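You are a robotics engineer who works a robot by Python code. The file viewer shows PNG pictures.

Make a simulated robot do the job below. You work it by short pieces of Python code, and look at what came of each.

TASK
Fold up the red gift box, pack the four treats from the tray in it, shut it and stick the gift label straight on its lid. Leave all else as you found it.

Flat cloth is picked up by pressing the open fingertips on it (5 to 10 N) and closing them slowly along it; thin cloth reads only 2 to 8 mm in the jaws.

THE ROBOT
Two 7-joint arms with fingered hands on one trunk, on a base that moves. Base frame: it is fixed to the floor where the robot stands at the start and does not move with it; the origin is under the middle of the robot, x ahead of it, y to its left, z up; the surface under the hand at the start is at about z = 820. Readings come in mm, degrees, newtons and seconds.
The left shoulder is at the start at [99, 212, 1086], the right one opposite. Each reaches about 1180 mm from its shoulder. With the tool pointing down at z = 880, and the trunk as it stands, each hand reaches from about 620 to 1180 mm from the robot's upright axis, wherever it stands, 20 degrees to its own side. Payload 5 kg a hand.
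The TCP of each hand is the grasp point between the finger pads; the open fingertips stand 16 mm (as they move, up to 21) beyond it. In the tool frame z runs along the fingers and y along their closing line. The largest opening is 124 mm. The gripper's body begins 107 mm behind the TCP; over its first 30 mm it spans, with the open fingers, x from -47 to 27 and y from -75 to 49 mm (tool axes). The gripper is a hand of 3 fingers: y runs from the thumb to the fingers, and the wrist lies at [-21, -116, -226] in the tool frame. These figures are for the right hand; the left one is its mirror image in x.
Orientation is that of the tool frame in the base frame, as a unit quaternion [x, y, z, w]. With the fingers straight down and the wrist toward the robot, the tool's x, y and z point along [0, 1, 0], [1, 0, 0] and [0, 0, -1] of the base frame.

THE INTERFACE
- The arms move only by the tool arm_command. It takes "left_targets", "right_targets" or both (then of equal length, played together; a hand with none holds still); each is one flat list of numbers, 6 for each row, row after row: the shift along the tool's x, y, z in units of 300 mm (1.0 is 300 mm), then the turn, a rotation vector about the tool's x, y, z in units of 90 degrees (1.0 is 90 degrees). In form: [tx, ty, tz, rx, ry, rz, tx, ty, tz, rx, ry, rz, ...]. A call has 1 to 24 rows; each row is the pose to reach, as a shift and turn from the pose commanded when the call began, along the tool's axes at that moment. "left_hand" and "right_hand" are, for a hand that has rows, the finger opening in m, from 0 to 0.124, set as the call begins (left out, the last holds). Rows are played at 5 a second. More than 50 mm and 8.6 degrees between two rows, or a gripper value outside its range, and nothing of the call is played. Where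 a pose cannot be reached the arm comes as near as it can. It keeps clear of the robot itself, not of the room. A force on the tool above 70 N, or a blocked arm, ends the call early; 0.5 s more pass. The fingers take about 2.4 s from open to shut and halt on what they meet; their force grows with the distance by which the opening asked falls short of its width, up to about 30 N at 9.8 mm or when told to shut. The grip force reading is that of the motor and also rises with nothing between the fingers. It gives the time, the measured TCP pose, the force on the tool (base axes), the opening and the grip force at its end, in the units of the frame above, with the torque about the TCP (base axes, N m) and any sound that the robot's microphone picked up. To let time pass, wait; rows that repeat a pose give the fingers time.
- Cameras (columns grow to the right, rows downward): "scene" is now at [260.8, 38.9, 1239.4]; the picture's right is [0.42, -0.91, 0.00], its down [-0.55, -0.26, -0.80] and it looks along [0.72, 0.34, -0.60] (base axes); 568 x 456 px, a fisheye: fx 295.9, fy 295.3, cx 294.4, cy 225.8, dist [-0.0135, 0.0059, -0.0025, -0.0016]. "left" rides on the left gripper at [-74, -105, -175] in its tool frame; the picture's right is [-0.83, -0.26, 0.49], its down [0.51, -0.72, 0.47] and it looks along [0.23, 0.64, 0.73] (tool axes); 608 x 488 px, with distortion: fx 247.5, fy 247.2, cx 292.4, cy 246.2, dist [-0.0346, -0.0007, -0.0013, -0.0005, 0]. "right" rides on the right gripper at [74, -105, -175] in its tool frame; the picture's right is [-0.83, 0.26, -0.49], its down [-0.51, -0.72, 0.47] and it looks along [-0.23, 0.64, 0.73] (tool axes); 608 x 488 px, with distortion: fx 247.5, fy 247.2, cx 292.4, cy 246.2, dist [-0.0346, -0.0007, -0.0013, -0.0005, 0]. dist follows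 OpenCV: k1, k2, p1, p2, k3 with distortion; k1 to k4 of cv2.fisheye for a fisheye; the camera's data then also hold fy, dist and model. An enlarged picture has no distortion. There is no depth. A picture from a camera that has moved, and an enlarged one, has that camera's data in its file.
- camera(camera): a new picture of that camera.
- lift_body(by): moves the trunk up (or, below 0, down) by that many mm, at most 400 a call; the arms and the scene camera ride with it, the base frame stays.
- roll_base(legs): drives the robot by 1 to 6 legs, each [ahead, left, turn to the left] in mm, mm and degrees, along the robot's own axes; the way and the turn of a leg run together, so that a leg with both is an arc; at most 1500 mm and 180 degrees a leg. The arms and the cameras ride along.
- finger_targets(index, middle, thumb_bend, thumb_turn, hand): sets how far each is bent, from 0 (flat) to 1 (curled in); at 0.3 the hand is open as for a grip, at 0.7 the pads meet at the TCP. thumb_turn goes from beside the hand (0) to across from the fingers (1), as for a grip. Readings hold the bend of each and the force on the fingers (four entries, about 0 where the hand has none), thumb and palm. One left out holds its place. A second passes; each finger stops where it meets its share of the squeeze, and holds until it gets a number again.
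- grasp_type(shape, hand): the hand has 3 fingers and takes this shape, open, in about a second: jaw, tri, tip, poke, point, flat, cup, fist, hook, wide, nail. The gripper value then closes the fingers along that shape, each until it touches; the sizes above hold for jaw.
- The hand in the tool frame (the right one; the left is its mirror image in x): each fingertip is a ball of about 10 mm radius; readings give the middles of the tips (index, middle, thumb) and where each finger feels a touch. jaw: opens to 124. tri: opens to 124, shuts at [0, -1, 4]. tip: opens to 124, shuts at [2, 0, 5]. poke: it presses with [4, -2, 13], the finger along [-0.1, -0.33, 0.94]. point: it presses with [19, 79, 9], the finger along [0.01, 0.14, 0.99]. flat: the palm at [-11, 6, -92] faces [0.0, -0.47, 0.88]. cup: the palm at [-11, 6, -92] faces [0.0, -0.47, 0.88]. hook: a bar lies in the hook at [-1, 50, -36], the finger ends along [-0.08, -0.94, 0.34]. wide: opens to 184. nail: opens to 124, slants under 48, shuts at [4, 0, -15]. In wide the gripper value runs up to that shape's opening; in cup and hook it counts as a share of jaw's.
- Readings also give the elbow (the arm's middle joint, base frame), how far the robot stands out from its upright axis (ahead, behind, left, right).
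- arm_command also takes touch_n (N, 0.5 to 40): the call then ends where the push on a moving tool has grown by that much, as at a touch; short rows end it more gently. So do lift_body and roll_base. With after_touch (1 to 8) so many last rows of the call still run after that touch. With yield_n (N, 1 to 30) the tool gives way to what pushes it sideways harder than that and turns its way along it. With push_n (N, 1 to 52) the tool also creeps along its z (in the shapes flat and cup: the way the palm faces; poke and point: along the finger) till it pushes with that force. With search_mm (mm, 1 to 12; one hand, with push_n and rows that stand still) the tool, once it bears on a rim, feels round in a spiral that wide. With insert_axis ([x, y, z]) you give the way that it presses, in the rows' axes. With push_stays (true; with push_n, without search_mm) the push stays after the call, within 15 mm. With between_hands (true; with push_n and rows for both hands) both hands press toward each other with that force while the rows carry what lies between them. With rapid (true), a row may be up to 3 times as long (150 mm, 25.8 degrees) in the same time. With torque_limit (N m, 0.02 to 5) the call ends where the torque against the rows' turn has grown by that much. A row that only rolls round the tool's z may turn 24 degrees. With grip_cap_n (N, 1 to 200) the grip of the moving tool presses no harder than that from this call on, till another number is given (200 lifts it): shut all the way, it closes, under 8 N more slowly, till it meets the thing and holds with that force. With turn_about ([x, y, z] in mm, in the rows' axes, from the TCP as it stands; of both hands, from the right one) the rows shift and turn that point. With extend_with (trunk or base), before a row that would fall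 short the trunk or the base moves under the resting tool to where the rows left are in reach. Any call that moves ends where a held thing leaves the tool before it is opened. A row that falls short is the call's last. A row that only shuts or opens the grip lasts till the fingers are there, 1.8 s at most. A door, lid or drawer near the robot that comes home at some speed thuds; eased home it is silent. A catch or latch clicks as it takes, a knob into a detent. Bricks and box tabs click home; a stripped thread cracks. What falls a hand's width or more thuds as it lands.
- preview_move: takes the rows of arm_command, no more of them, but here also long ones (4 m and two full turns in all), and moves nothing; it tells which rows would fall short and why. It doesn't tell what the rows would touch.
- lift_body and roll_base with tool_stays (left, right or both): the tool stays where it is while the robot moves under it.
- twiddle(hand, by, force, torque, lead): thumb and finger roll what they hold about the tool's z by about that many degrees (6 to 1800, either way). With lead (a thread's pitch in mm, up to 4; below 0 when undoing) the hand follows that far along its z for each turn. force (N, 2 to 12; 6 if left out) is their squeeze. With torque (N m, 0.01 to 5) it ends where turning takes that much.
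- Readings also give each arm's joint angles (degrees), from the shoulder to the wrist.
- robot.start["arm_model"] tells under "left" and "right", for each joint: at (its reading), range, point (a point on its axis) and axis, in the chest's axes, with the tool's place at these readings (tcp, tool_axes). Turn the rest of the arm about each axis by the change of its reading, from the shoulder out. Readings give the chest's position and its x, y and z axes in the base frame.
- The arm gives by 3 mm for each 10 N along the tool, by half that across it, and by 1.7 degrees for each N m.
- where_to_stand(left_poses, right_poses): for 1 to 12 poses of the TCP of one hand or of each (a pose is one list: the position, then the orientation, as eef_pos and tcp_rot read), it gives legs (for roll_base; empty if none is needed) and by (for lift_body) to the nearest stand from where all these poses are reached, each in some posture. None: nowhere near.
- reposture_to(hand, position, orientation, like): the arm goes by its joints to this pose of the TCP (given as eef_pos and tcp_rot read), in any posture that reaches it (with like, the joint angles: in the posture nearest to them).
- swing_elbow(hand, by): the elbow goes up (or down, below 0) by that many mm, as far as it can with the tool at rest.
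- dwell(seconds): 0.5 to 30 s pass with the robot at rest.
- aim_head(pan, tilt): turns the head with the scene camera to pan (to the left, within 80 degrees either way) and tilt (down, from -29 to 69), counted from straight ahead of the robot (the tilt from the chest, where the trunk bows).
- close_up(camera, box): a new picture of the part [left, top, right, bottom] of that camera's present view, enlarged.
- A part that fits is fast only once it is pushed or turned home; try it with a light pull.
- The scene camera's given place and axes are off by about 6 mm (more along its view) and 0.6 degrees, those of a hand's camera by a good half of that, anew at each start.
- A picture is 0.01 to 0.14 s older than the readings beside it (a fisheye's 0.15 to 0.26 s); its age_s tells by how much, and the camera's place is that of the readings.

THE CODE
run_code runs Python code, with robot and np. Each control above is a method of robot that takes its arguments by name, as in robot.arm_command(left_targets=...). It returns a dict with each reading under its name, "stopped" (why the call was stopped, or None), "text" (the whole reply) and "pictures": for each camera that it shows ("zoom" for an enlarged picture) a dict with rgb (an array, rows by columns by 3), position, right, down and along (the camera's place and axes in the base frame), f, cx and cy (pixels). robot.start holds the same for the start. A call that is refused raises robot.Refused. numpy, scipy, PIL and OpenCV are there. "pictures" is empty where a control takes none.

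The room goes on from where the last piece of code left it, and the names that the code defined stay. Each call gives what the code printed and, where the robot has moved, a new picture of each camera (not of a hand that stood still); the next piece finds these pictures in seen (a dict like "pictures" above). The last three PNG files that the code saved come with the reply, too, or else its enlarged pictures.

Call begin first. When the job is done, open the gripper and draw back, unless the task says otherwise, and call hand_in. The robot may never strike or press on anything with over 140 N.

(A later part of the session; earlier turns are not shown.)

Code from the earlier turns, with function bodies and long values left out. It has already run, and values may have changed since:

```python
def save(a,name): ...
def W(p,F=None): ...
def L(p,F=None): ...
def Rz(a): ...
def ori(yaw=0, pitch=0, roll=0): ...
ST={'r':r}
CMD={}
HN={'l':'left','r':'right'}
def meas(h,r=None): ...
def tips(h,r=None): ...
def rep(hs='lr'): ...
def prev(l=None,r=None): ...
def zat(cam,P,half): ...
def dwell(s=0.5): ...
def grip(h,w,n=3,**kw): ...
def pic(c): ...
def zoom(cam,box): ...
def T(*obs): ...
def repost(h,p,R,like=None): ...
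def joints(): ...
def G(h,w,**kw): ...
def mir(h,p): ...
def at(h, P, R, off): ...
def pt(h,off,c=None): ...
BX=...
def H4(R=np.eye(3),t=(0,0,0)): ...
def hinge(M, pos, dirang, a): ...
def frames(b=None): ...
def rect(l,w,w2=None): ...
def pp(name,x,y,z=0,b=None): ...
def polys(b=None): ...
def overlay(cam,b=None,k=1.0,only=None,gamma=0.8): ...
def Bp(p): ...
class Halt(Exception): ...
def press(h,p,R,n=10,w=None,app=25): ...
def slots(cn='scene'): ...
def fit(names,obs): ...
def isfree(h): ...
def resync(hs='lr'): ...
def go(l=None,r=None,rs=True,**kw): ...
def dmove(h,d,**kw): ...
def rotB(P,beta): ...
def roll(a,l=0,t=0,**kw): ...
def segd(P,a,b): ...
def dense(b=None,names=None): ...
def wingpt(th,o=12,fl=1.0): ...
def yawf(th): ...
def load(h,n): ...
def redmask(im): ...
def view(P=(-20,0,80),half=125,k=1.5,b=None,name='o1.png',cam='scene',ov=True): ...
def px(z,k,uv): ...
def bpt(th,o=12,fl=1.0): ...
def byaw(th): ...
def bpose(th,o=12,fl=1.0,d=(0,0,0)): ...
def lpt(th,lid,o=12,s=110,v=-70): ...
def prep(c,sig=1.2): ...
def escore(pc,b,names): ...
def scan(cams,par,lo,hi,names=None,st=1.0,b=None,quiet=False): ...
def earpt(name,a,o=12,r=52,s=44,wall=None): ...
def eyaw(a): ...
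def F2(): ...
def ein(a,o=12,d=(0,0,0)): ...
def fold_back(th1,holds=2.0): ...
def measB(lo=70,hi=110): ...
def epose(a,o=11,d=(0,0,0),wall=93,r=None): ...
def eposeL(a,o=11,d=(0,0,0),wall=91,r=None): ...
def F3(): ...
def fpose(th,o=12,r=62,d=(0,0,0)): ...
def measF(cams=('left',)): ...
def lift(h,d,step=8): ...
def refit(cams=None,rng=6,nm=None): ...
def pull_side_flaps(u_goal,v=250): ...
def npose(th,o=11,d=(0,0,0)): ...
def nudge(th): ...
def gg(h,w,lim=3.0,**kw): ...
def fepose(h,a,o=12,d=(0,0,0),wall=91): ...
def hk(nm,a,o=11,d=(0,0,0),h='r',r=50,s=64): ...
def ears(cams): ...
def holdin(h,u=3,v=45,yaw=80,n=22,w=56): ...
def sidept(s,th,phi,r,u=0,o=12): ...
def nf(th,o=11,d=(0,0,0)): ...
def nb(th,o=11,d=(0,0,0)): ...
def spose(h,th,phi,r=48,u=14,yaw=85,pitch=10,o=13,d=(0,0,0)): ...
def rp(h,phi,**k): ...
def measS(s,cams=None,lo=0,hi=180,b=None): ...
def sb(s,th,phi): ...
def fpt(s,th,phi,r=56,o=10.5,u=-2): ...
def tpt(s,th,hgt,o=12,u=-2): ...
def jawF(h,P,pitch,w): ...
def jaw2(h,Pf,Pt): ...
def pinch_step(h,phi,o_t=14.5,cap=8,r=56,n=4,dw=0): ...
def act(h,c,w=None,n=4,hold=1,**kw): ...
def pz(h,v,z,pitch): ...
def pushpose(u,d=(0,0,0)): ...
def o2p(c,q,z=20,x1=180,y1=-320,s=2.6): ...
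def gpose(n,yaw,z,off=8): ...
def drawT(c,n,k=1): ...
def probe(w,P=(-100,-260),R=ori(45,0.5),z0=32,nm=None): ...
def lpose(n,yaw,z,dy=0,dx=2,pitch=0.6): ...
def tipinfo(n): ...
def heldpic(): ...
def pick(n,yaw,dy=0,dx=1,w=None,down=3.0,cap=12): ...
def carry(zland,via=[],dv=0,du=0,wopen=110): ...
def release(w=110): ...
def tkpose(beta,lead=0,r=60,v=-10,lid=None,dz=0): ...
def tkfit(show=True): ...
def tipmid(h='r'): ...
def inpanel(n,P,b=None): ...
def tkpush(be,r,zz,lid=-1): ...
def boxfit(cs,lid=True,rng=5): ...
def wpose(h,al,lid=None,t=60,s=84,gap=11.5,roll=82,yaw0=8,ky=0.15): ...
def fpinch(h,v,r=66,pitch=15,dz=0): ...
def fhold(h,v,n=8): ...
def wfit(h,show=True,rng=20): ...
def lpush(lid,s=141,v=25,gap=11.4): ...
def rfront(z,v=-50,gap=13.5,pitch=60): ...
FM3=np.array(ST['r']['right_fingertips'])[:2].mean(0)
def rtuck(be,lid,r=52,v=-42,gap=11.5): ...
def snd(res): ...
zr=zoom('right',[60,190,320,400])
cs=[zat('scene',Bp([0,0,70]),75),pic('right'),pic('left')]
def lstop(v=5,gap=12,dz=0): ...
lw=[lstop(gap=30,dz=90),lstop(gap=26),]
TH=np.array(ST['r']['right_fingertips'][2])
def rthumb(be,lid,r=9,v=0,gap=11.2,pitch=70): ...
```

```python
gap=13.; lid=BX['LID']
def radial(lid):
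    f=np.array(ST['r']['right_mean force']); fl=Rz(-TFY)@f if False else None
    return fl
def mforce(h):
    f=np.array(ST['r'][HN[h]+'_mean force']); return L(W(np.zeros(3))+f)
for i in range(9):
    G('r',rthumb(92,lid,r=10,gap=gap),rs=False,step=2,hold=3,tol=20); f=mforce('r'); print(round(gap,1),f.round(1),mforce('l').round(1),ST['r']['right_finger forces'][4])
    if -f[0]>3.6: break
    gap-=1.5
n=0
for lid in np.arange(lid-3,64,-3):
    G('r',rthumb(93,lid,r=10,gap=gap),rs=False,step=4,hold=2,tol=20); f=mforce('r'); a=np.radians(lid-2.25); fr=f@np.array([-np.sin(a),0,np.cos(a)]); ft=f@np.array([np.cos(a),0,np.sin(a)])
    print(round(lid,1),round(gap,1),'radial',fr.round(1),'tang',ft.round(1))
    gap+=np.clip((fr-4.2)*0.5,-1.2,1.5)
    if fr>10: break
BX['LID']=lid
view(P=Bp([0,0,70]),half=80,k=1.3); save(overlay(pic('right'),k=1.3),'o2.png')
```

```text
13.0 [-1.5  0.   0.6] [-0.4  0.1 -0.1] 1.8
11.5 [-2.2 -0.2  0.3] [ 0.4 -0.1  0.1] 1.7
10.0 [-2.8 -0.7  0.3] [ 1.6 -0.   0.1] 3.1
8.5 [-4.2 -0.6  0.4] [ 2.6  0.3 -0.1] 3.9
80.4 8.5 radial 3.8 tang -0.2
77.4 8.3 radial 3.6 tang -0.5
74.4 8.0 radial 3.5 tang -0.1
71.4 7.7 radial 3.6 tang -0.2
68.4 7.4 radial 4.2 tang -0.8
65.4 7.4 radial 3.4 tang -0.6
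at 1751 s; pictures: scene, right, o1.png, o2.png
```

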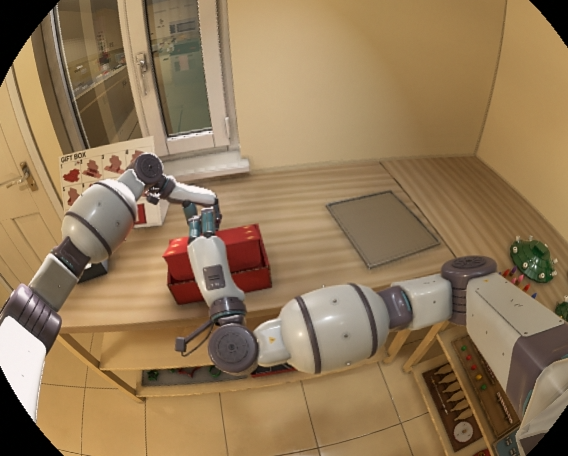

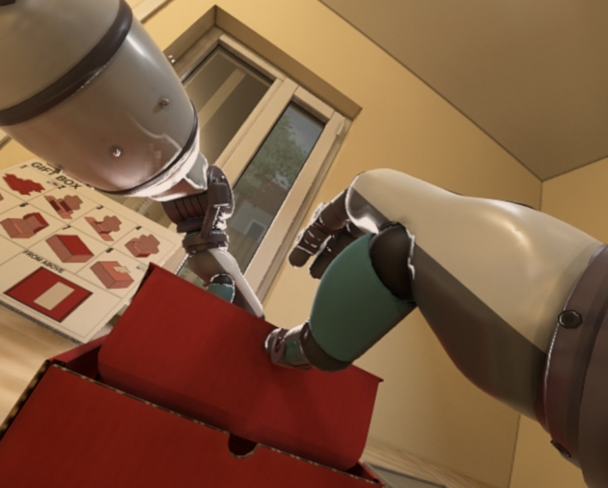

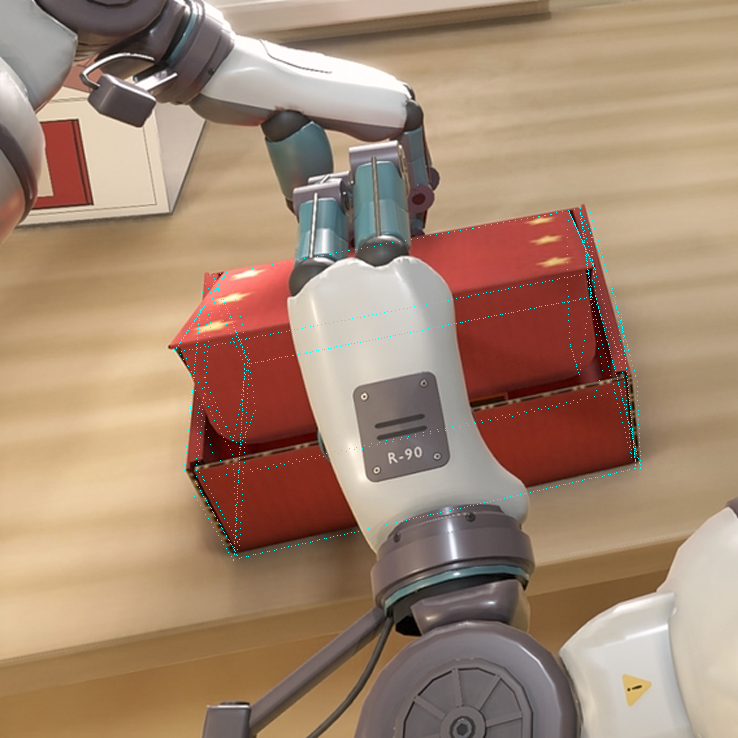

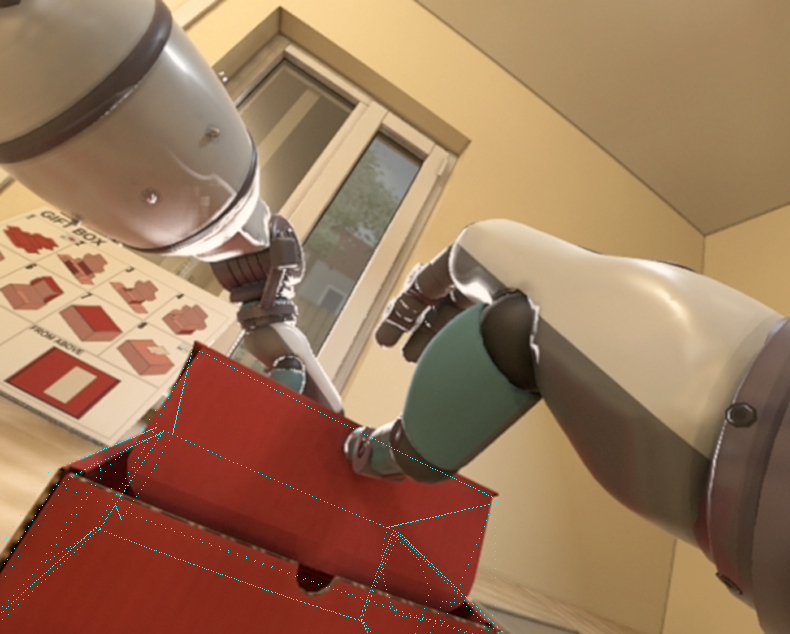

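```python
for lid in np.arange(62,37,-3.):
    G('r',rthumb(93,lid,r=10,gap=gap,pitch=70-(65-lid)*0.65),rs=False,step=4,hold=2,tol=20); f=mforce('r'); a=np.radians(lid-2.25); fr=f@np.array([-np.sin(a),0,np.cos(a)]); ft=f@np.array([np.cos(a),0,np.sin(a)])
    print(round(lid,1),round(gap,1),'radial',fr.round(1),'tang',ft.round(1))
    gap+=np.clip((fr-4.0)*0.5,-1.2,1.5)
    if fr>10: break
dwell(1)
G('r',rthumb(93,lid,r=10,gap=45,pitch=55),rs=False,step=6,tol=20)
G('r',(CMD['r'][0]+[-50,-20,-20],ori(BX['yaw'],60)))
BX['LID']=44; BX['TK']=94
cs=[zat('scene',Bp([0,0,110]),85),pic('right'),pic('left')]
boxfit(cs,rng=3); print(pp('TK',76,0,-1.2).round(1))
save(overlay(cs[0],k=1.3),'o1.png'); save(overlay(cs[1],k=1.3),'o2.png'); save(overlay(cs[2],k=1.3),'o3.png')
```

```text
62.0 7.0 radial 4.6 tang -0.6
59.0 7.3 radial 3.9 tang -0.7
56.0 7.2 radial 3.8 tang -1.2
53.0 7.1 radial 3.3 tang -1.0
50.0 6.8 radial 2.7 tang -0.7
47.0 6.1 radial 5.7 tang -0.9
44.0 7.0 radial 3.7 tang -1.2
41.0 6.9 radial 4.0 tang -0.8
38.0 6.9 radial 5.0 tang -1.4
{'u': -66.8, 'v': 13.2, 'yaw': 2.8, 'LID': 54.2, 'TK': 85.8, 'WL': 99.2, 'WR': 103.8}
[-157.6    8.7  123.7]
at 1765 s; pictures: scene, right, o1.png, o2.png, o3.png
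```

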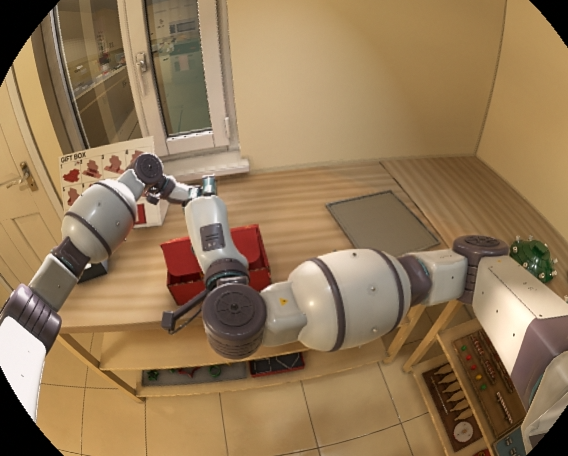

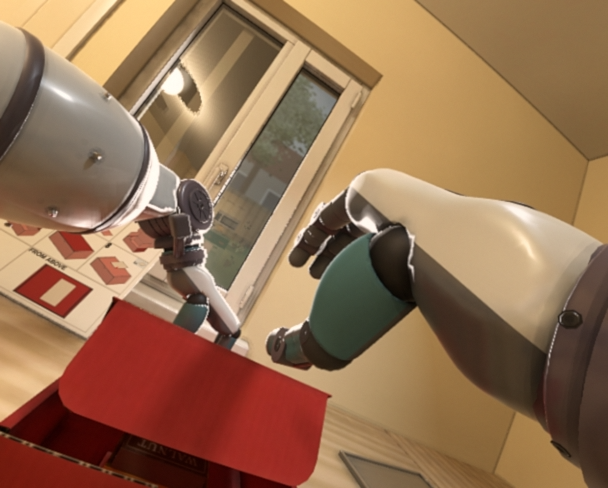

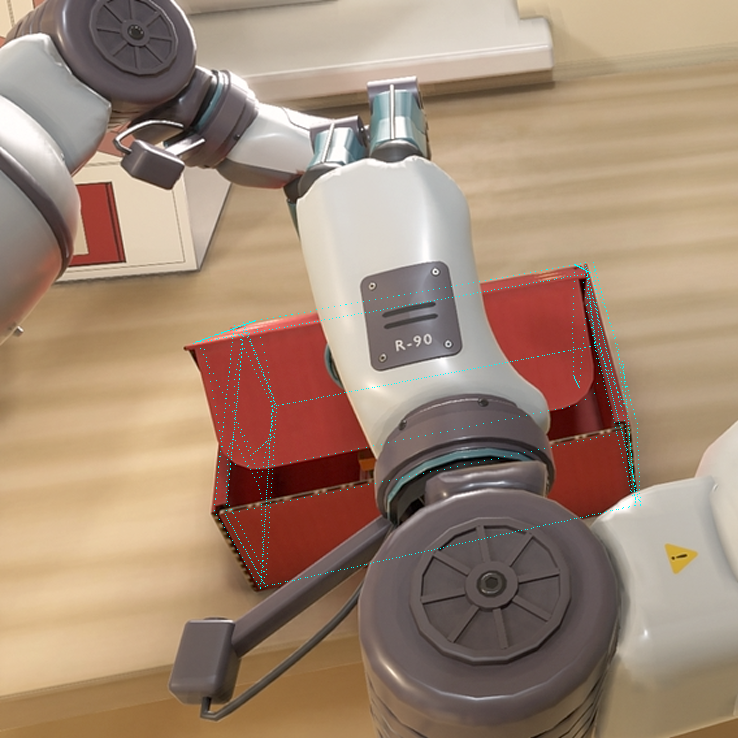

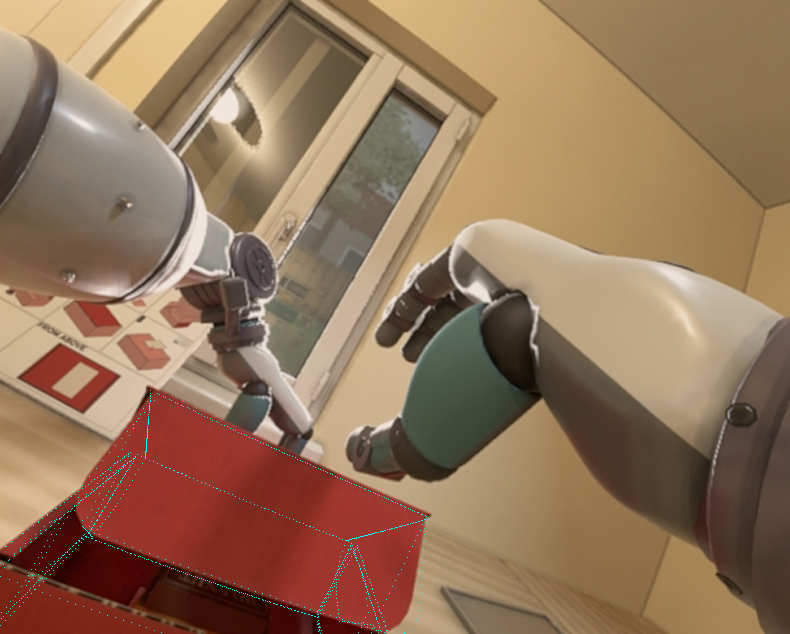

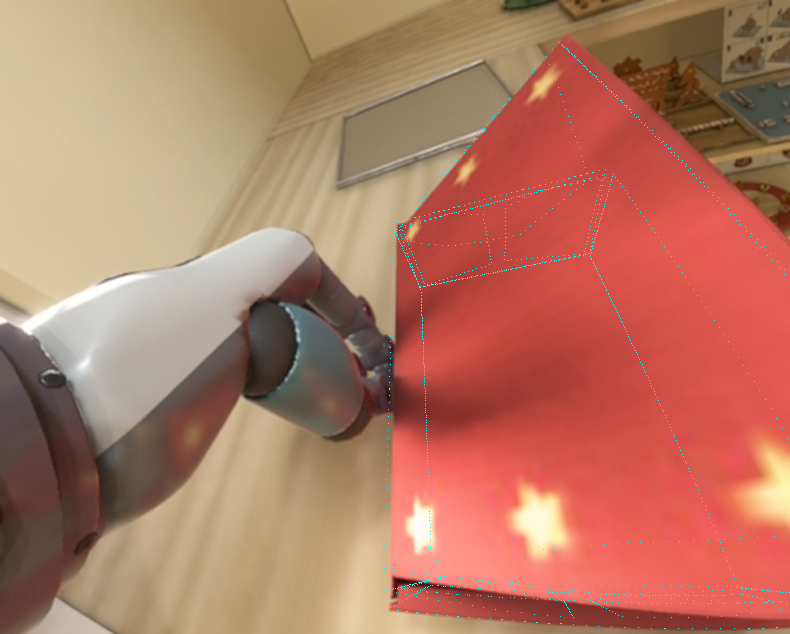

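```python
BX.update(u=-69,v=15.5,yaw=3.0,LID=53,TK=90)
G('l',[lstop(gap=26),lstop(gap=35,dz=130),lpush(53,s=139,v=50,gap=35)],step=22)
G('r',(np.array([-215,-190,170.]),ori(25,60)),rh=80); dwell(0.5)
cs=[zat('scene',Bp([0,0,110]),85),pic('right'),pic('left')]
boxfit(cs,rng=3); boxfit(cs,rng=1); print(pp('TK',76,0,-1.2).round(1))
save(overlay(cs[0],k=1.3),'o1.png'); zr=zat('right',Bp([-20,0,110]),130); save(overlay(zr,k=1.3),'o2.png'); zl=zoom('left',[240,160,480,440]); save(overlay(zl,k=1.3),'o3.png')
```

```text
{'u': -68.2, 'v': 16.8, 'yaw': 3.2, 'LID': 54.5, 'TK': 94.5, 'WL': 99.2, 'WR': 103.8}
{'u': -68.2, 'v': 16.8, 'yaw': 3.2, 'LID': 54.5, 'TK': 94.5, 'WL': 99.2, 'WR': 103.8}
[-150.2   12.2  115.7]
at 1771 s; pictures: scene, right, left, o1.png, o2.png, o3.png
```

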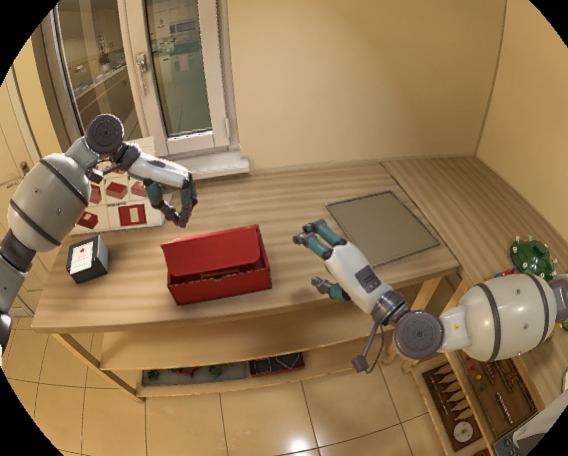

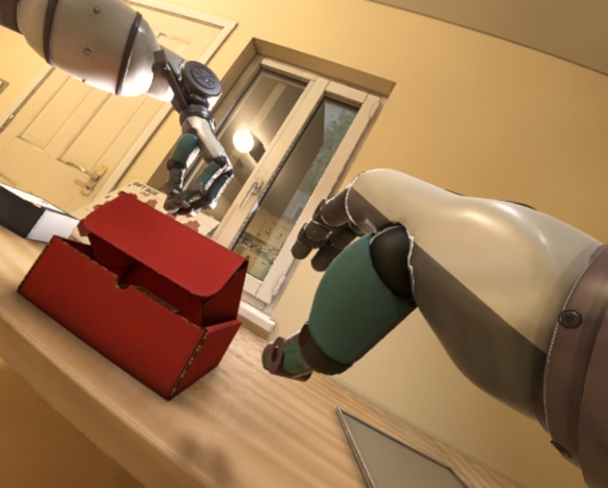

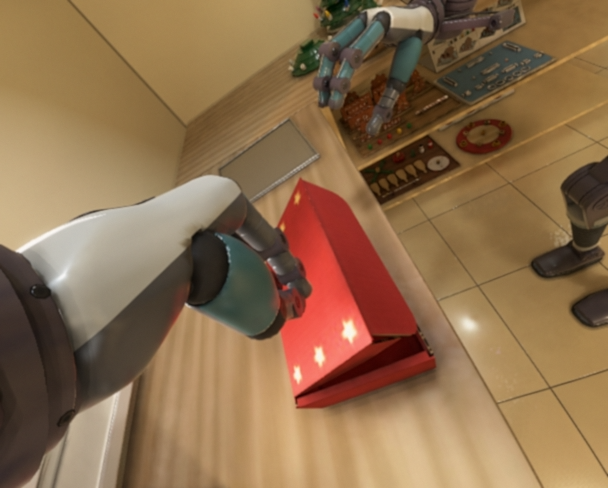

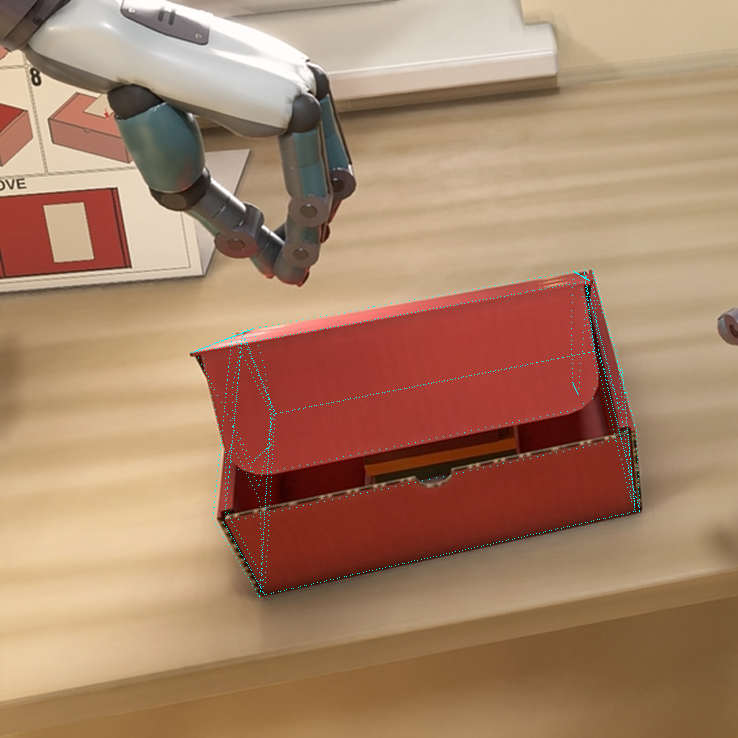

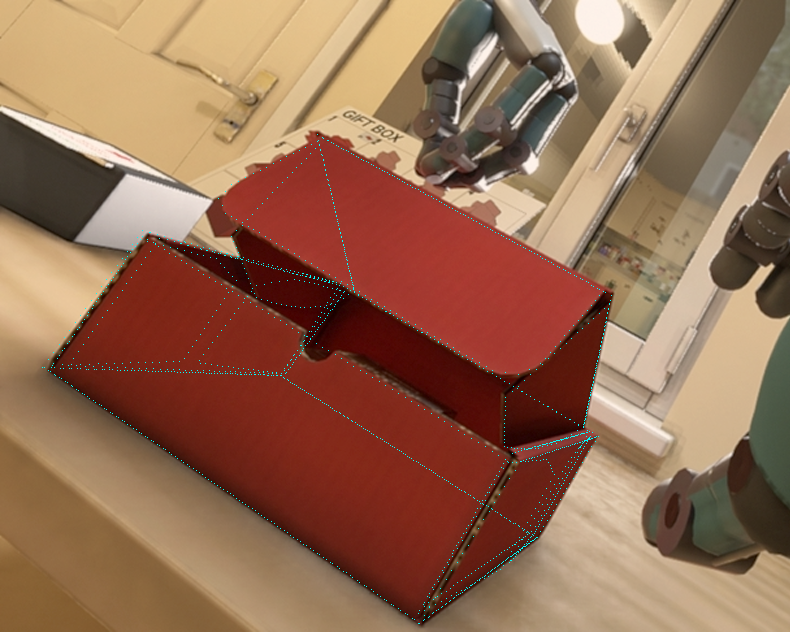

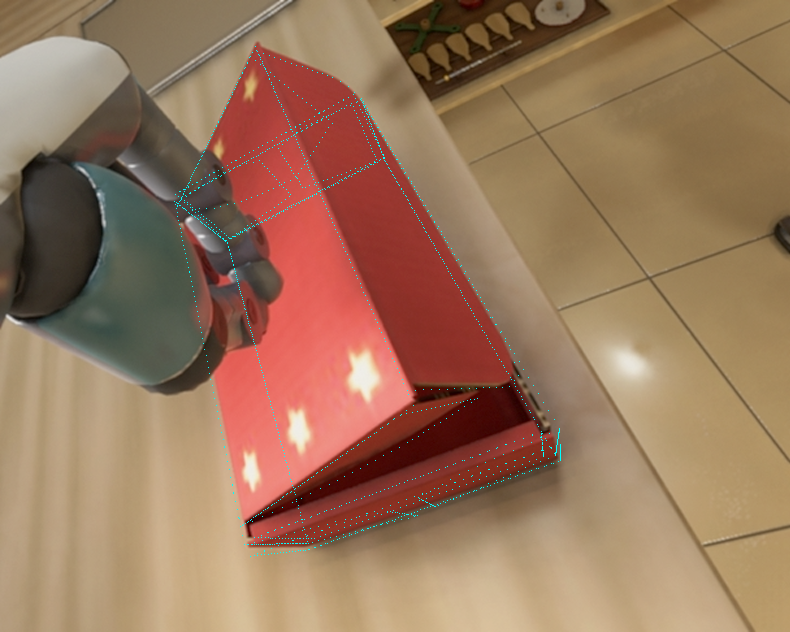

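```python
TH=np.array(ST['r']['right_fingertips'][2]); print(TH)
G('l',lpush(52,s=139,v=72),step=8)
def thumb_at(P,pitch=80): return at('r',P,ori(BX['yaw'],pitch),TH)
tip=pp('TK',76,0,0)
G('r',[(np.array([-235,-80,160.]),ori(10,75)),thumb_at(tip+[-40,-2,-17])],step=25)
gg('r',thumb_at(tip+[15,1,-17]),lim=2.5); print(tips('r')[2].round(1))
def tkin(be,lid=52,r=63): return thumb_at(pp('TK',r,0,11.2,dict(BX,TK=be,LID=lid)))
for be in (90,80,70,60):
    G('r',tkin(be),rs=False,step=4,hold=2,tol=20); print(be,mforce('r').round(1),mforce('l').round(1),tips('r')[2].round(1))
    if np.linalg.norm(mforce('r'))>6: break
BX['TK']=be; BX['LID']=52
cs=[zat('scene',Bp([0,0,110]),85),pic('right'),pic('left')]
boxfit(cs,rng=3)
save(overlay(cs[0],k=1.3),'o1.png'); save(overlay(cs[1],k=1.3),'o2.png'); zl=zoom('left',[240,120,500,440]); save(overlay(zl,k=1.3),'o3.png')
```

```text
[  0.3 -51.6   4.4]
   [0.0, 0.0, 0.0, 0.1, 0.1, 0.1] [-0.1  0.  -0.1]
[-134.6   14.4   97.3]
90 [-3.3 -1.4 -3.5] [2.9 1.1 4.7] [-136.3   11.9  129.4]
80 [-1.3 -1.8 -2.3] [1.6 0.9 2.8] [-145.1   12.3  135.1]
70 [ 1.  -0.4 -1.4] [ 0.7 -0.1  1.1] [-152.4   11.4  143.7]
60 [ 0.6 -0.6 -1.2] [ 0.2 -0.1  0.6] [-158.1   11.4  151.9]
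{'u': -68.2, 'v': 16.2, 'yaw': 5.8, 'LID': 50.8, 'TK': 57.8, 'WL': 99.2, 'WR': 103.8}
at 1783 s; pictures: scene, right, left, o1.png, o2.png, o3.png
```

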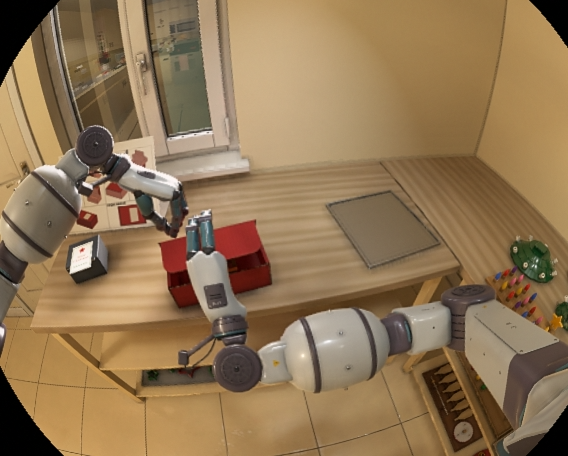

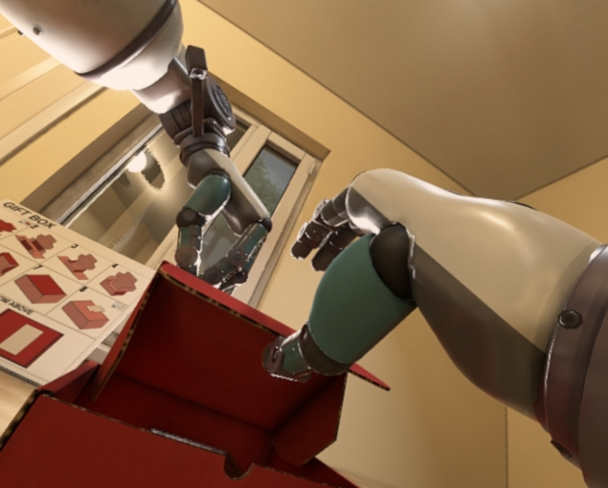

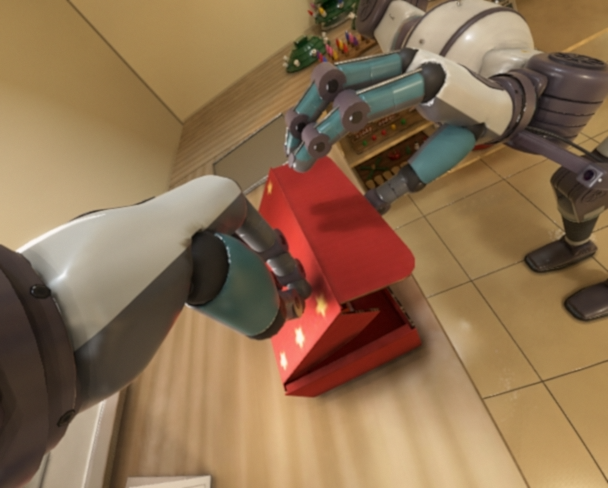

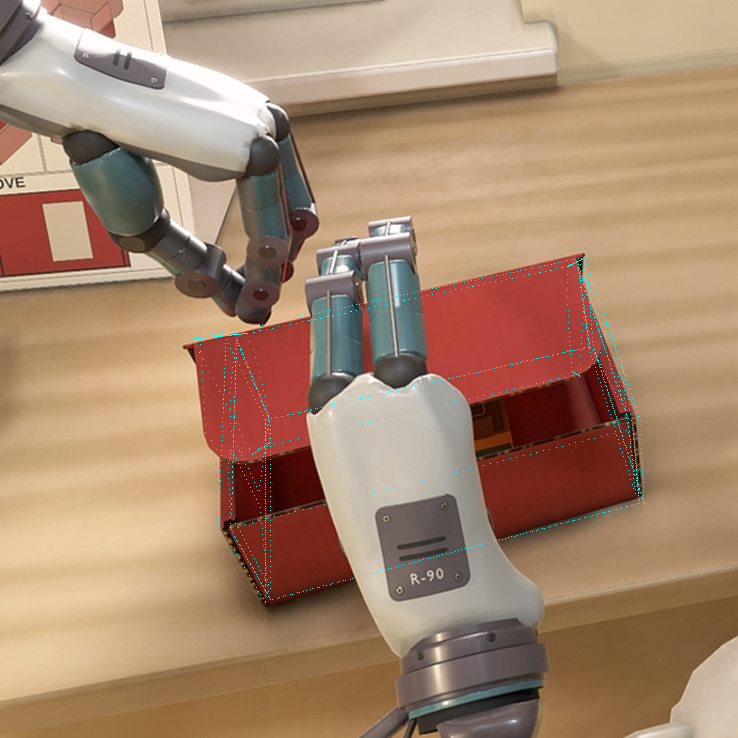

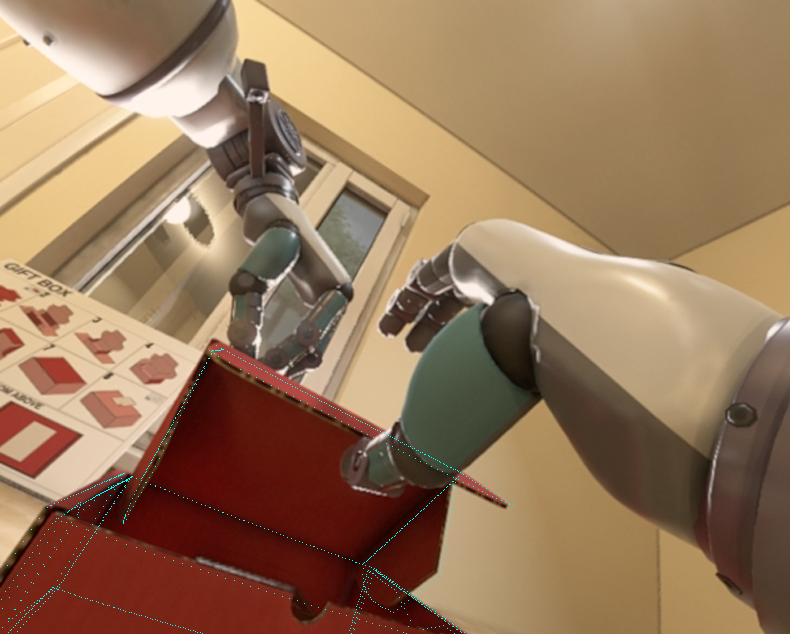

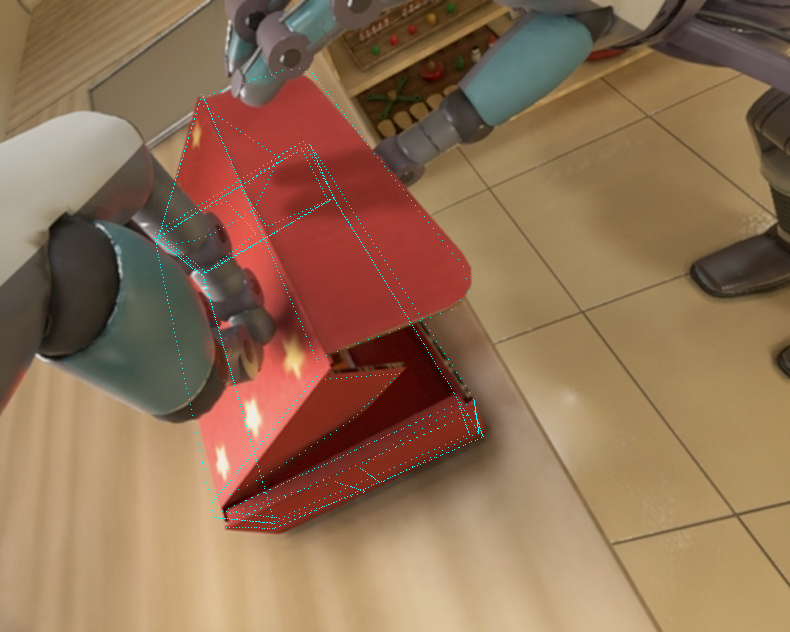

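```python
G('r',tkin(49,lid=51),rs=False,step=4,hold=2,tol=20); dwell(6); print(mforce('r').round(1),mforce('l').round(1))
G('r',[tkin(62,lid=52),thumb_at(tips('r')[2]+[-8,0,-32]),thumb_at(tips('r')[2]+[-55,0,-32])],rs=False,step=8,tol=20)
G('l',lpush(52,s=139,v=72,gap=40),step=15)
G('r',(np.array([-235,-170,170.]),ori(25,60)),rh=80); dwell(0.5)
BX['TK']=66; BX['LID']=53
cs=[zat('scene',Bp([0,0,110]),85),pic('right'),pic('left')]
boxfit(cs,rng=4); boxfit(cs,rng=1.5); print(pp('TK',76,0,-1.2).round(1))
save(overlay(cs[0],k=1.3),'o1.png'); zr=zat('right',Bp([-20,0,110]),130); save(overlay(zr,k=1.3),'o2.png'); zl=zoom('left',[240,140,480,420]); save(overlay(zl,k=1.3),'o3.png')
```

```text
[ 0.1  0.4 -1.1] [ 0.5 -0.2  1.1]
{'u': -69.2, 'v': 16.8, 'yaw': 6.9, 'LID': 53.5, 'TK': 60.0, 'WL': 99.2, 'WR': 103.8}
{'u': -68.8, 'v': 17.2, 'yaw': 7.2, 'LID': 53.5, 'TK': 60.2, 'WL': 99.2, 'WR': 103.8}
[-176.8    3.7  154. ]
at 1796 s; pictures: scene, right, left, o1.png, o2.png, o3.png
```

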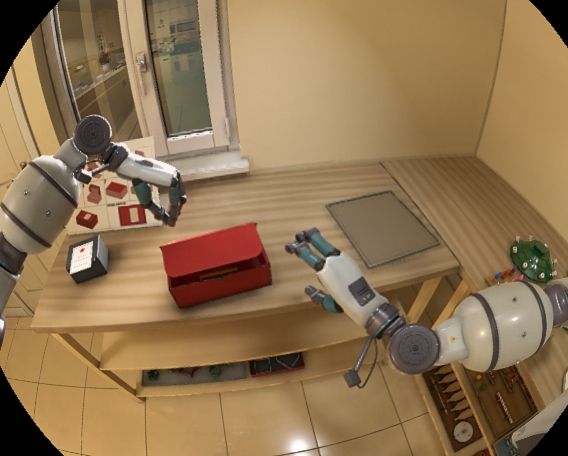

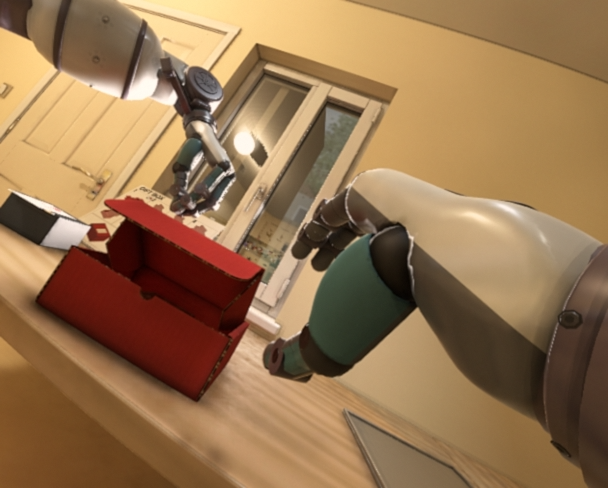

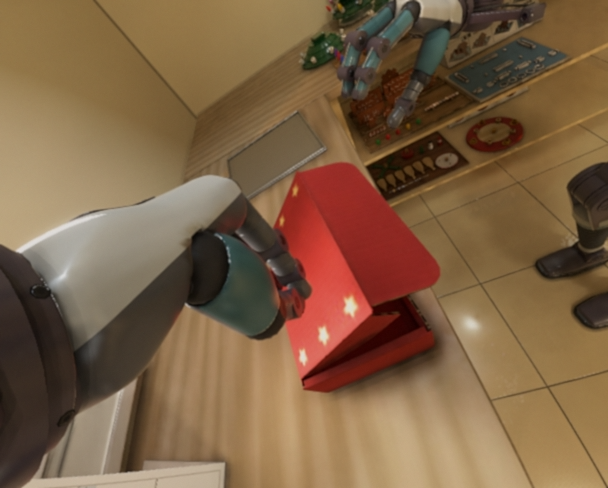

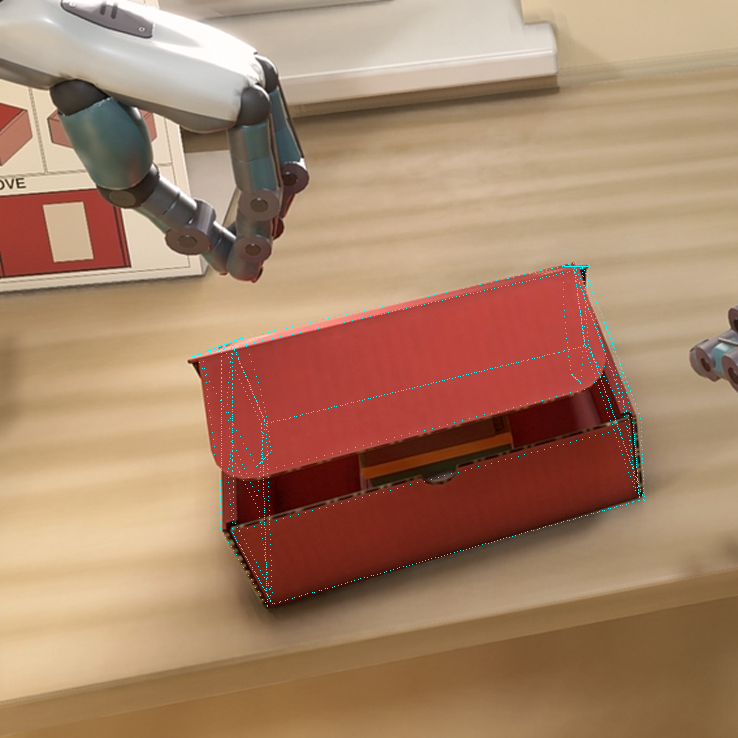

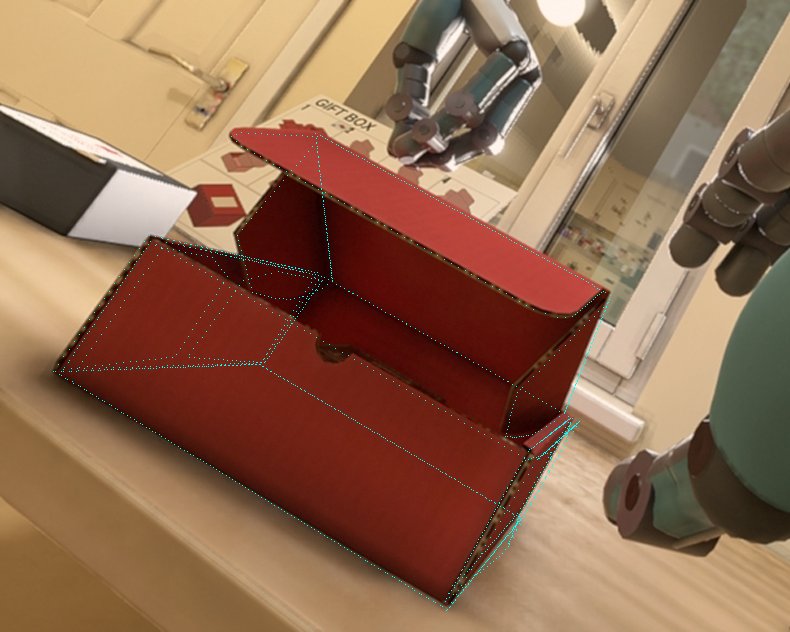

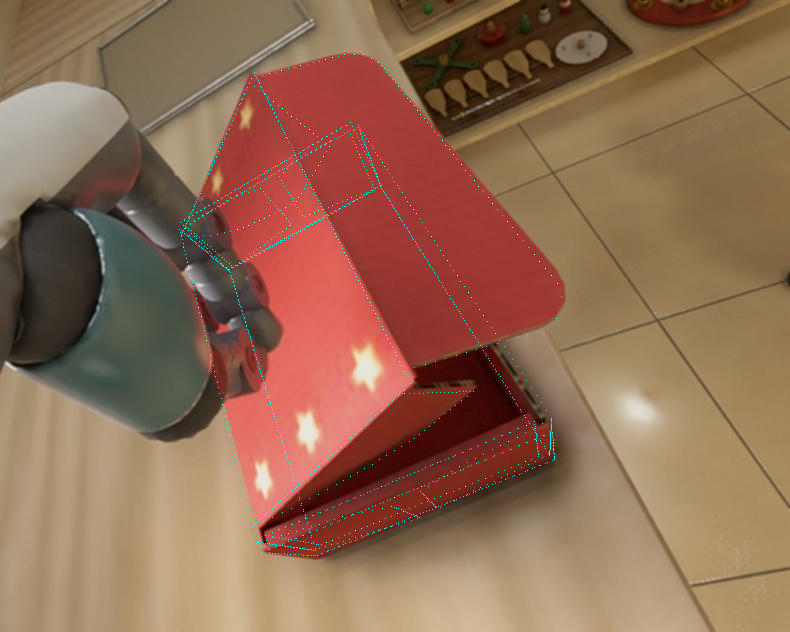

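```python
grip('l',96,n=8); dwell(0.5); LT=np.array(ST['r']['left_fingertips']); print(LT)
d=LT[0]-LT[2]; dyaw=np.degrees(np.arctan2(d[0],d[1])); print(dyaw)
LM=(LT[0]+LT[2])/2
def lstop2(gap=11.5,dz=0,yaw=None):
    R=ori(BX['yaw']-90-dyaw*1.0,0.5,-10); P=pp('B',58,0,-gap)+[0,0,dz]; return (P-R@LM,R)
p,R=lstop2(); print([inpanel('B',p+R@t).round(1) for t in LT])
lw=[lstop2(gap=40,dz=135),lstop2(gap=26)]
print(prev(l=lw+[lstop2()]))
def rt2(be,lid,r=52,gap=12.5):
    th=BX['B']-90+lid+be
    return at('r',pp('TK',r,0,-gap,dict(BX,TK=be,LID=lid)),ori(BX['yaw'],np.clip(th-105,10,55)),FM3)
rw=[(np.array([-215,-80,215.]),ori(10,30)),rt2(60,53.5,gap=40),rt2(60,53.5,gap=18)]
print(prev(r=rw+[rt2(80,55),rt2(99,61),rt2(99,68,r=46)]))
```

```text
[[ -7.9  56.7   5.3]
 [ 15.1  56.4   5.4]
 [  0.2 -59.2   2.5]]
-3.9977776087219854
[array([ 57.8, -58.1, -11.3]), array([ 54.6, -56.3, -34. ]), array([ 58.2,  58.1, -11.7])]
every row is in reach
left fingertips at the last pose, as now bent (base frame): [[901.0, 49.0, 879.0], [921.0, 60.0, 875.0], [854.0, 156.0, 878.0]]
right hand would fall short: row 1, 2 (row 1: joint 4 at its end (1 is at the shoulder); short by 68.0 mm and 22.0 degrees; another posture of the arm reaches the last pose; with extend_with the robot looks for a place from which the rows are in reach)
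right fingertips at the last pose, as now bent (base frame): [[738.0, 55.0, 963.0], [748.0, 32.0, 962.0], [687.0, 22.0, 882.0]]
at 1799 s; pictures: scene, left
```

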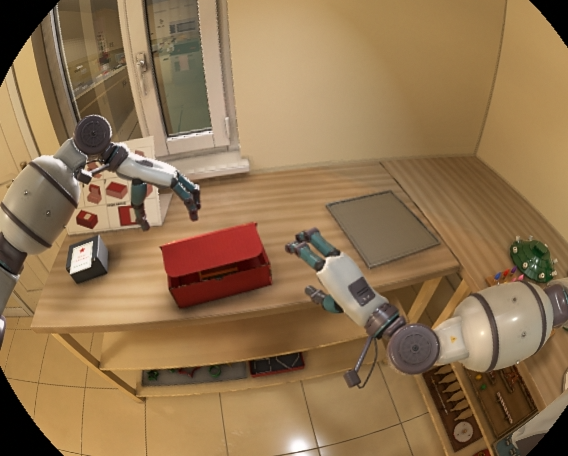

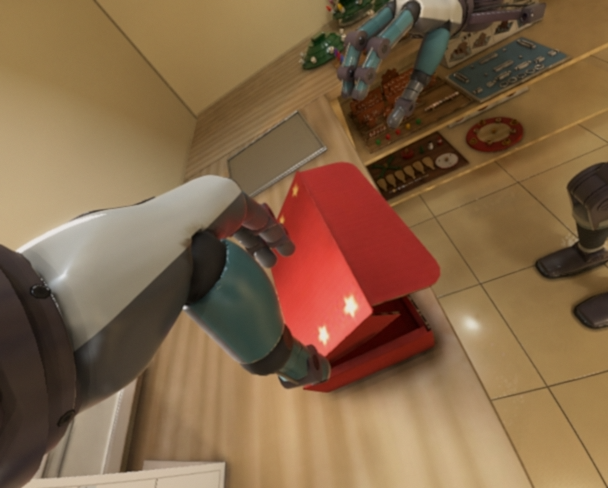

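```python
rw=[(np.array([-195,-150,200.]),ori(20,40)),(np.array([-175,-60,225.]),ori(10,20)),rt2(60,53.5,gap=40),rt2(60,53.5,gap=18)]
t=prev(r=rw+[rt2(80,55),rt2(99,61),rt2(99,68,r=46)]); print(t)
assert 'fall short' not in t
G('l',lw,step=20); G('l',lstop2(gap=12),rs=False,step=3,hold=2); print(mforce('l').round(1),[inpanel('B',t).round(1) for t in tips('l')])
G('r',rw[:3],rh=0); dwell(0.8); rep('r'); print(ST['r']['right_fingertips'])
view(P=Bp([0,0,110]),half=90,k=1.3)
```

```text
every row is in reach
right fingertips at the last pose, as now bent (base frame): [[738.0, 55.0, 963.0], [748.0, 32.0, 962.0], [687.0, 22.0, 882.0]]
[0.1 0.  0.1] [array([ 58. , -59.6, -11.5]), array([ 54.7, -57.8, -34.2]), array([ 59.1,  56.2, -11.8])]
r t 1808.3 p [-172.2    7.9  200.9] ypr [7.4 9.9 0.2] F [0.6 0.6 0.1] w 0.1 ff [0.1, 0.0, 0.0, 0.0, 0.0, 0.1] tips [[-166.4, 18.2, 196.8], [-166.5, -5.5, 197.5], [-176.6, 6.6, 197.5]]
[[9.4, 6.2, 5.3], [-14.1, 3.2, 4.0], [-0.8, -5.1, 2.6]]
at 1808 s; pictures: scene, right, left, o1.png
```

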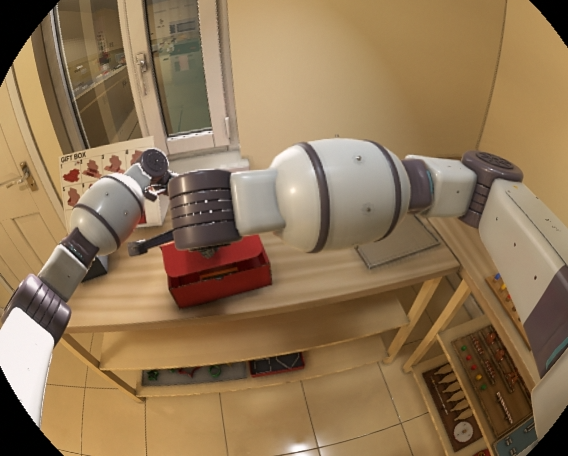

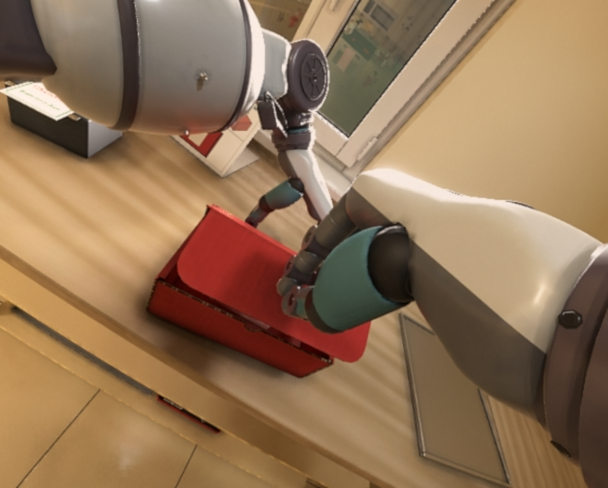

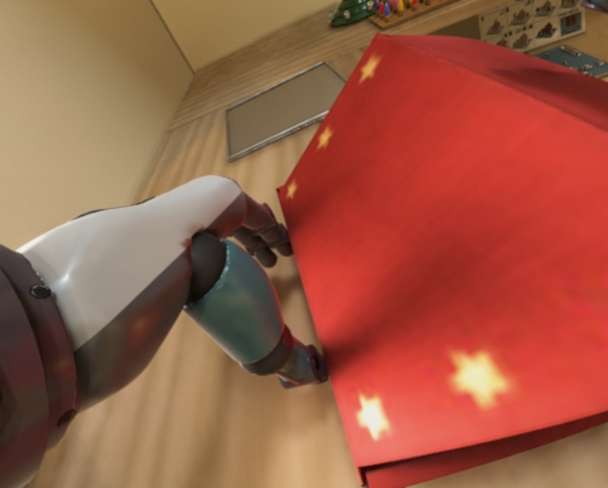

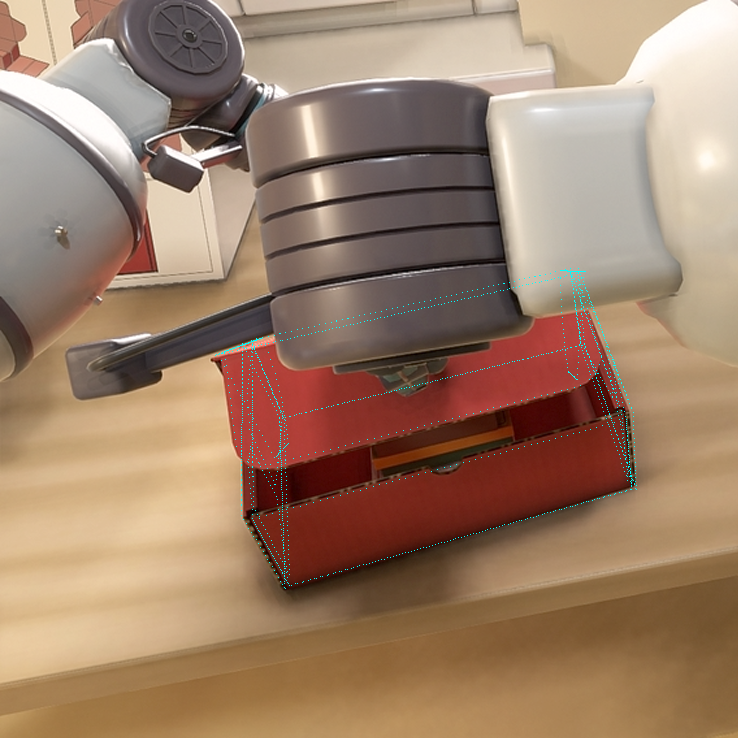

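```python
G('r',rt2(60,53.5,gap=16),step=8)
for be,lid in ((72,54.5),(84,56),(93,58)):
    G('r',rt2(be,lid),rs=False,step=4,astep=4,hold=2,tol=20); print(be,lid,mforce('r').round(1),mforce('l').round(1))
    if np.linalg.norm(mforce('r'))>7: break
BX['TK']=be-2; BX['LID']=lid+2
cs=[zat('scene',Bp([0,0,90]),80),pic('right'),pic('left')]
boxfit(cs,rng=1.5)
def tipstat():
    tip=pp('TK',76,0,-1.2); hg=pp('LID',0,0,0); fw=pp('F',82,0,1.2)
    print('tip',tip.round(1),'R tip',np.linalg.norm(tip-hg).round(1),'R wall',np.linalg.norm(fw-hg).round(1),fw.round(1),[inpanel('TK',t).round(1) for t in tips('r')])
tipstat()
save(overlay(cs[0],k=1.3),'o1.png'); zr=zoom('right',[60,150,340,400]); save(overlay(zr,k=1.3),'o2.png')
```

```text
72 54.5 [-0.4  0.3 -0.1] [-0.   0.3 -0.1]
84 56 [-0.6 -0.3  1.1] [ 0.3  0.2 -0.2]
93 58 [-2.  -0.2  0.6] [ 1.7  0.2 -0.2]
{'u': -67.0, 'v': 19.2, 'yaw': 7.5, 'LID': 68.8, 'TK': 78.2, 'WL': 99.2, 'WR': 103.8}
tip [-169.9    5.6   84.3] R tip 186.5 R wall 165.4 [-148.9    8.4   83.1] [array([ 26.3,  11.3, -13.9]), array([ 22.5, -12.8, -12.3]), array([ 26.2,  -0.7, -17.5])]
at 1820 s; pictures: scene, right, left, o1.png, o2.png
```

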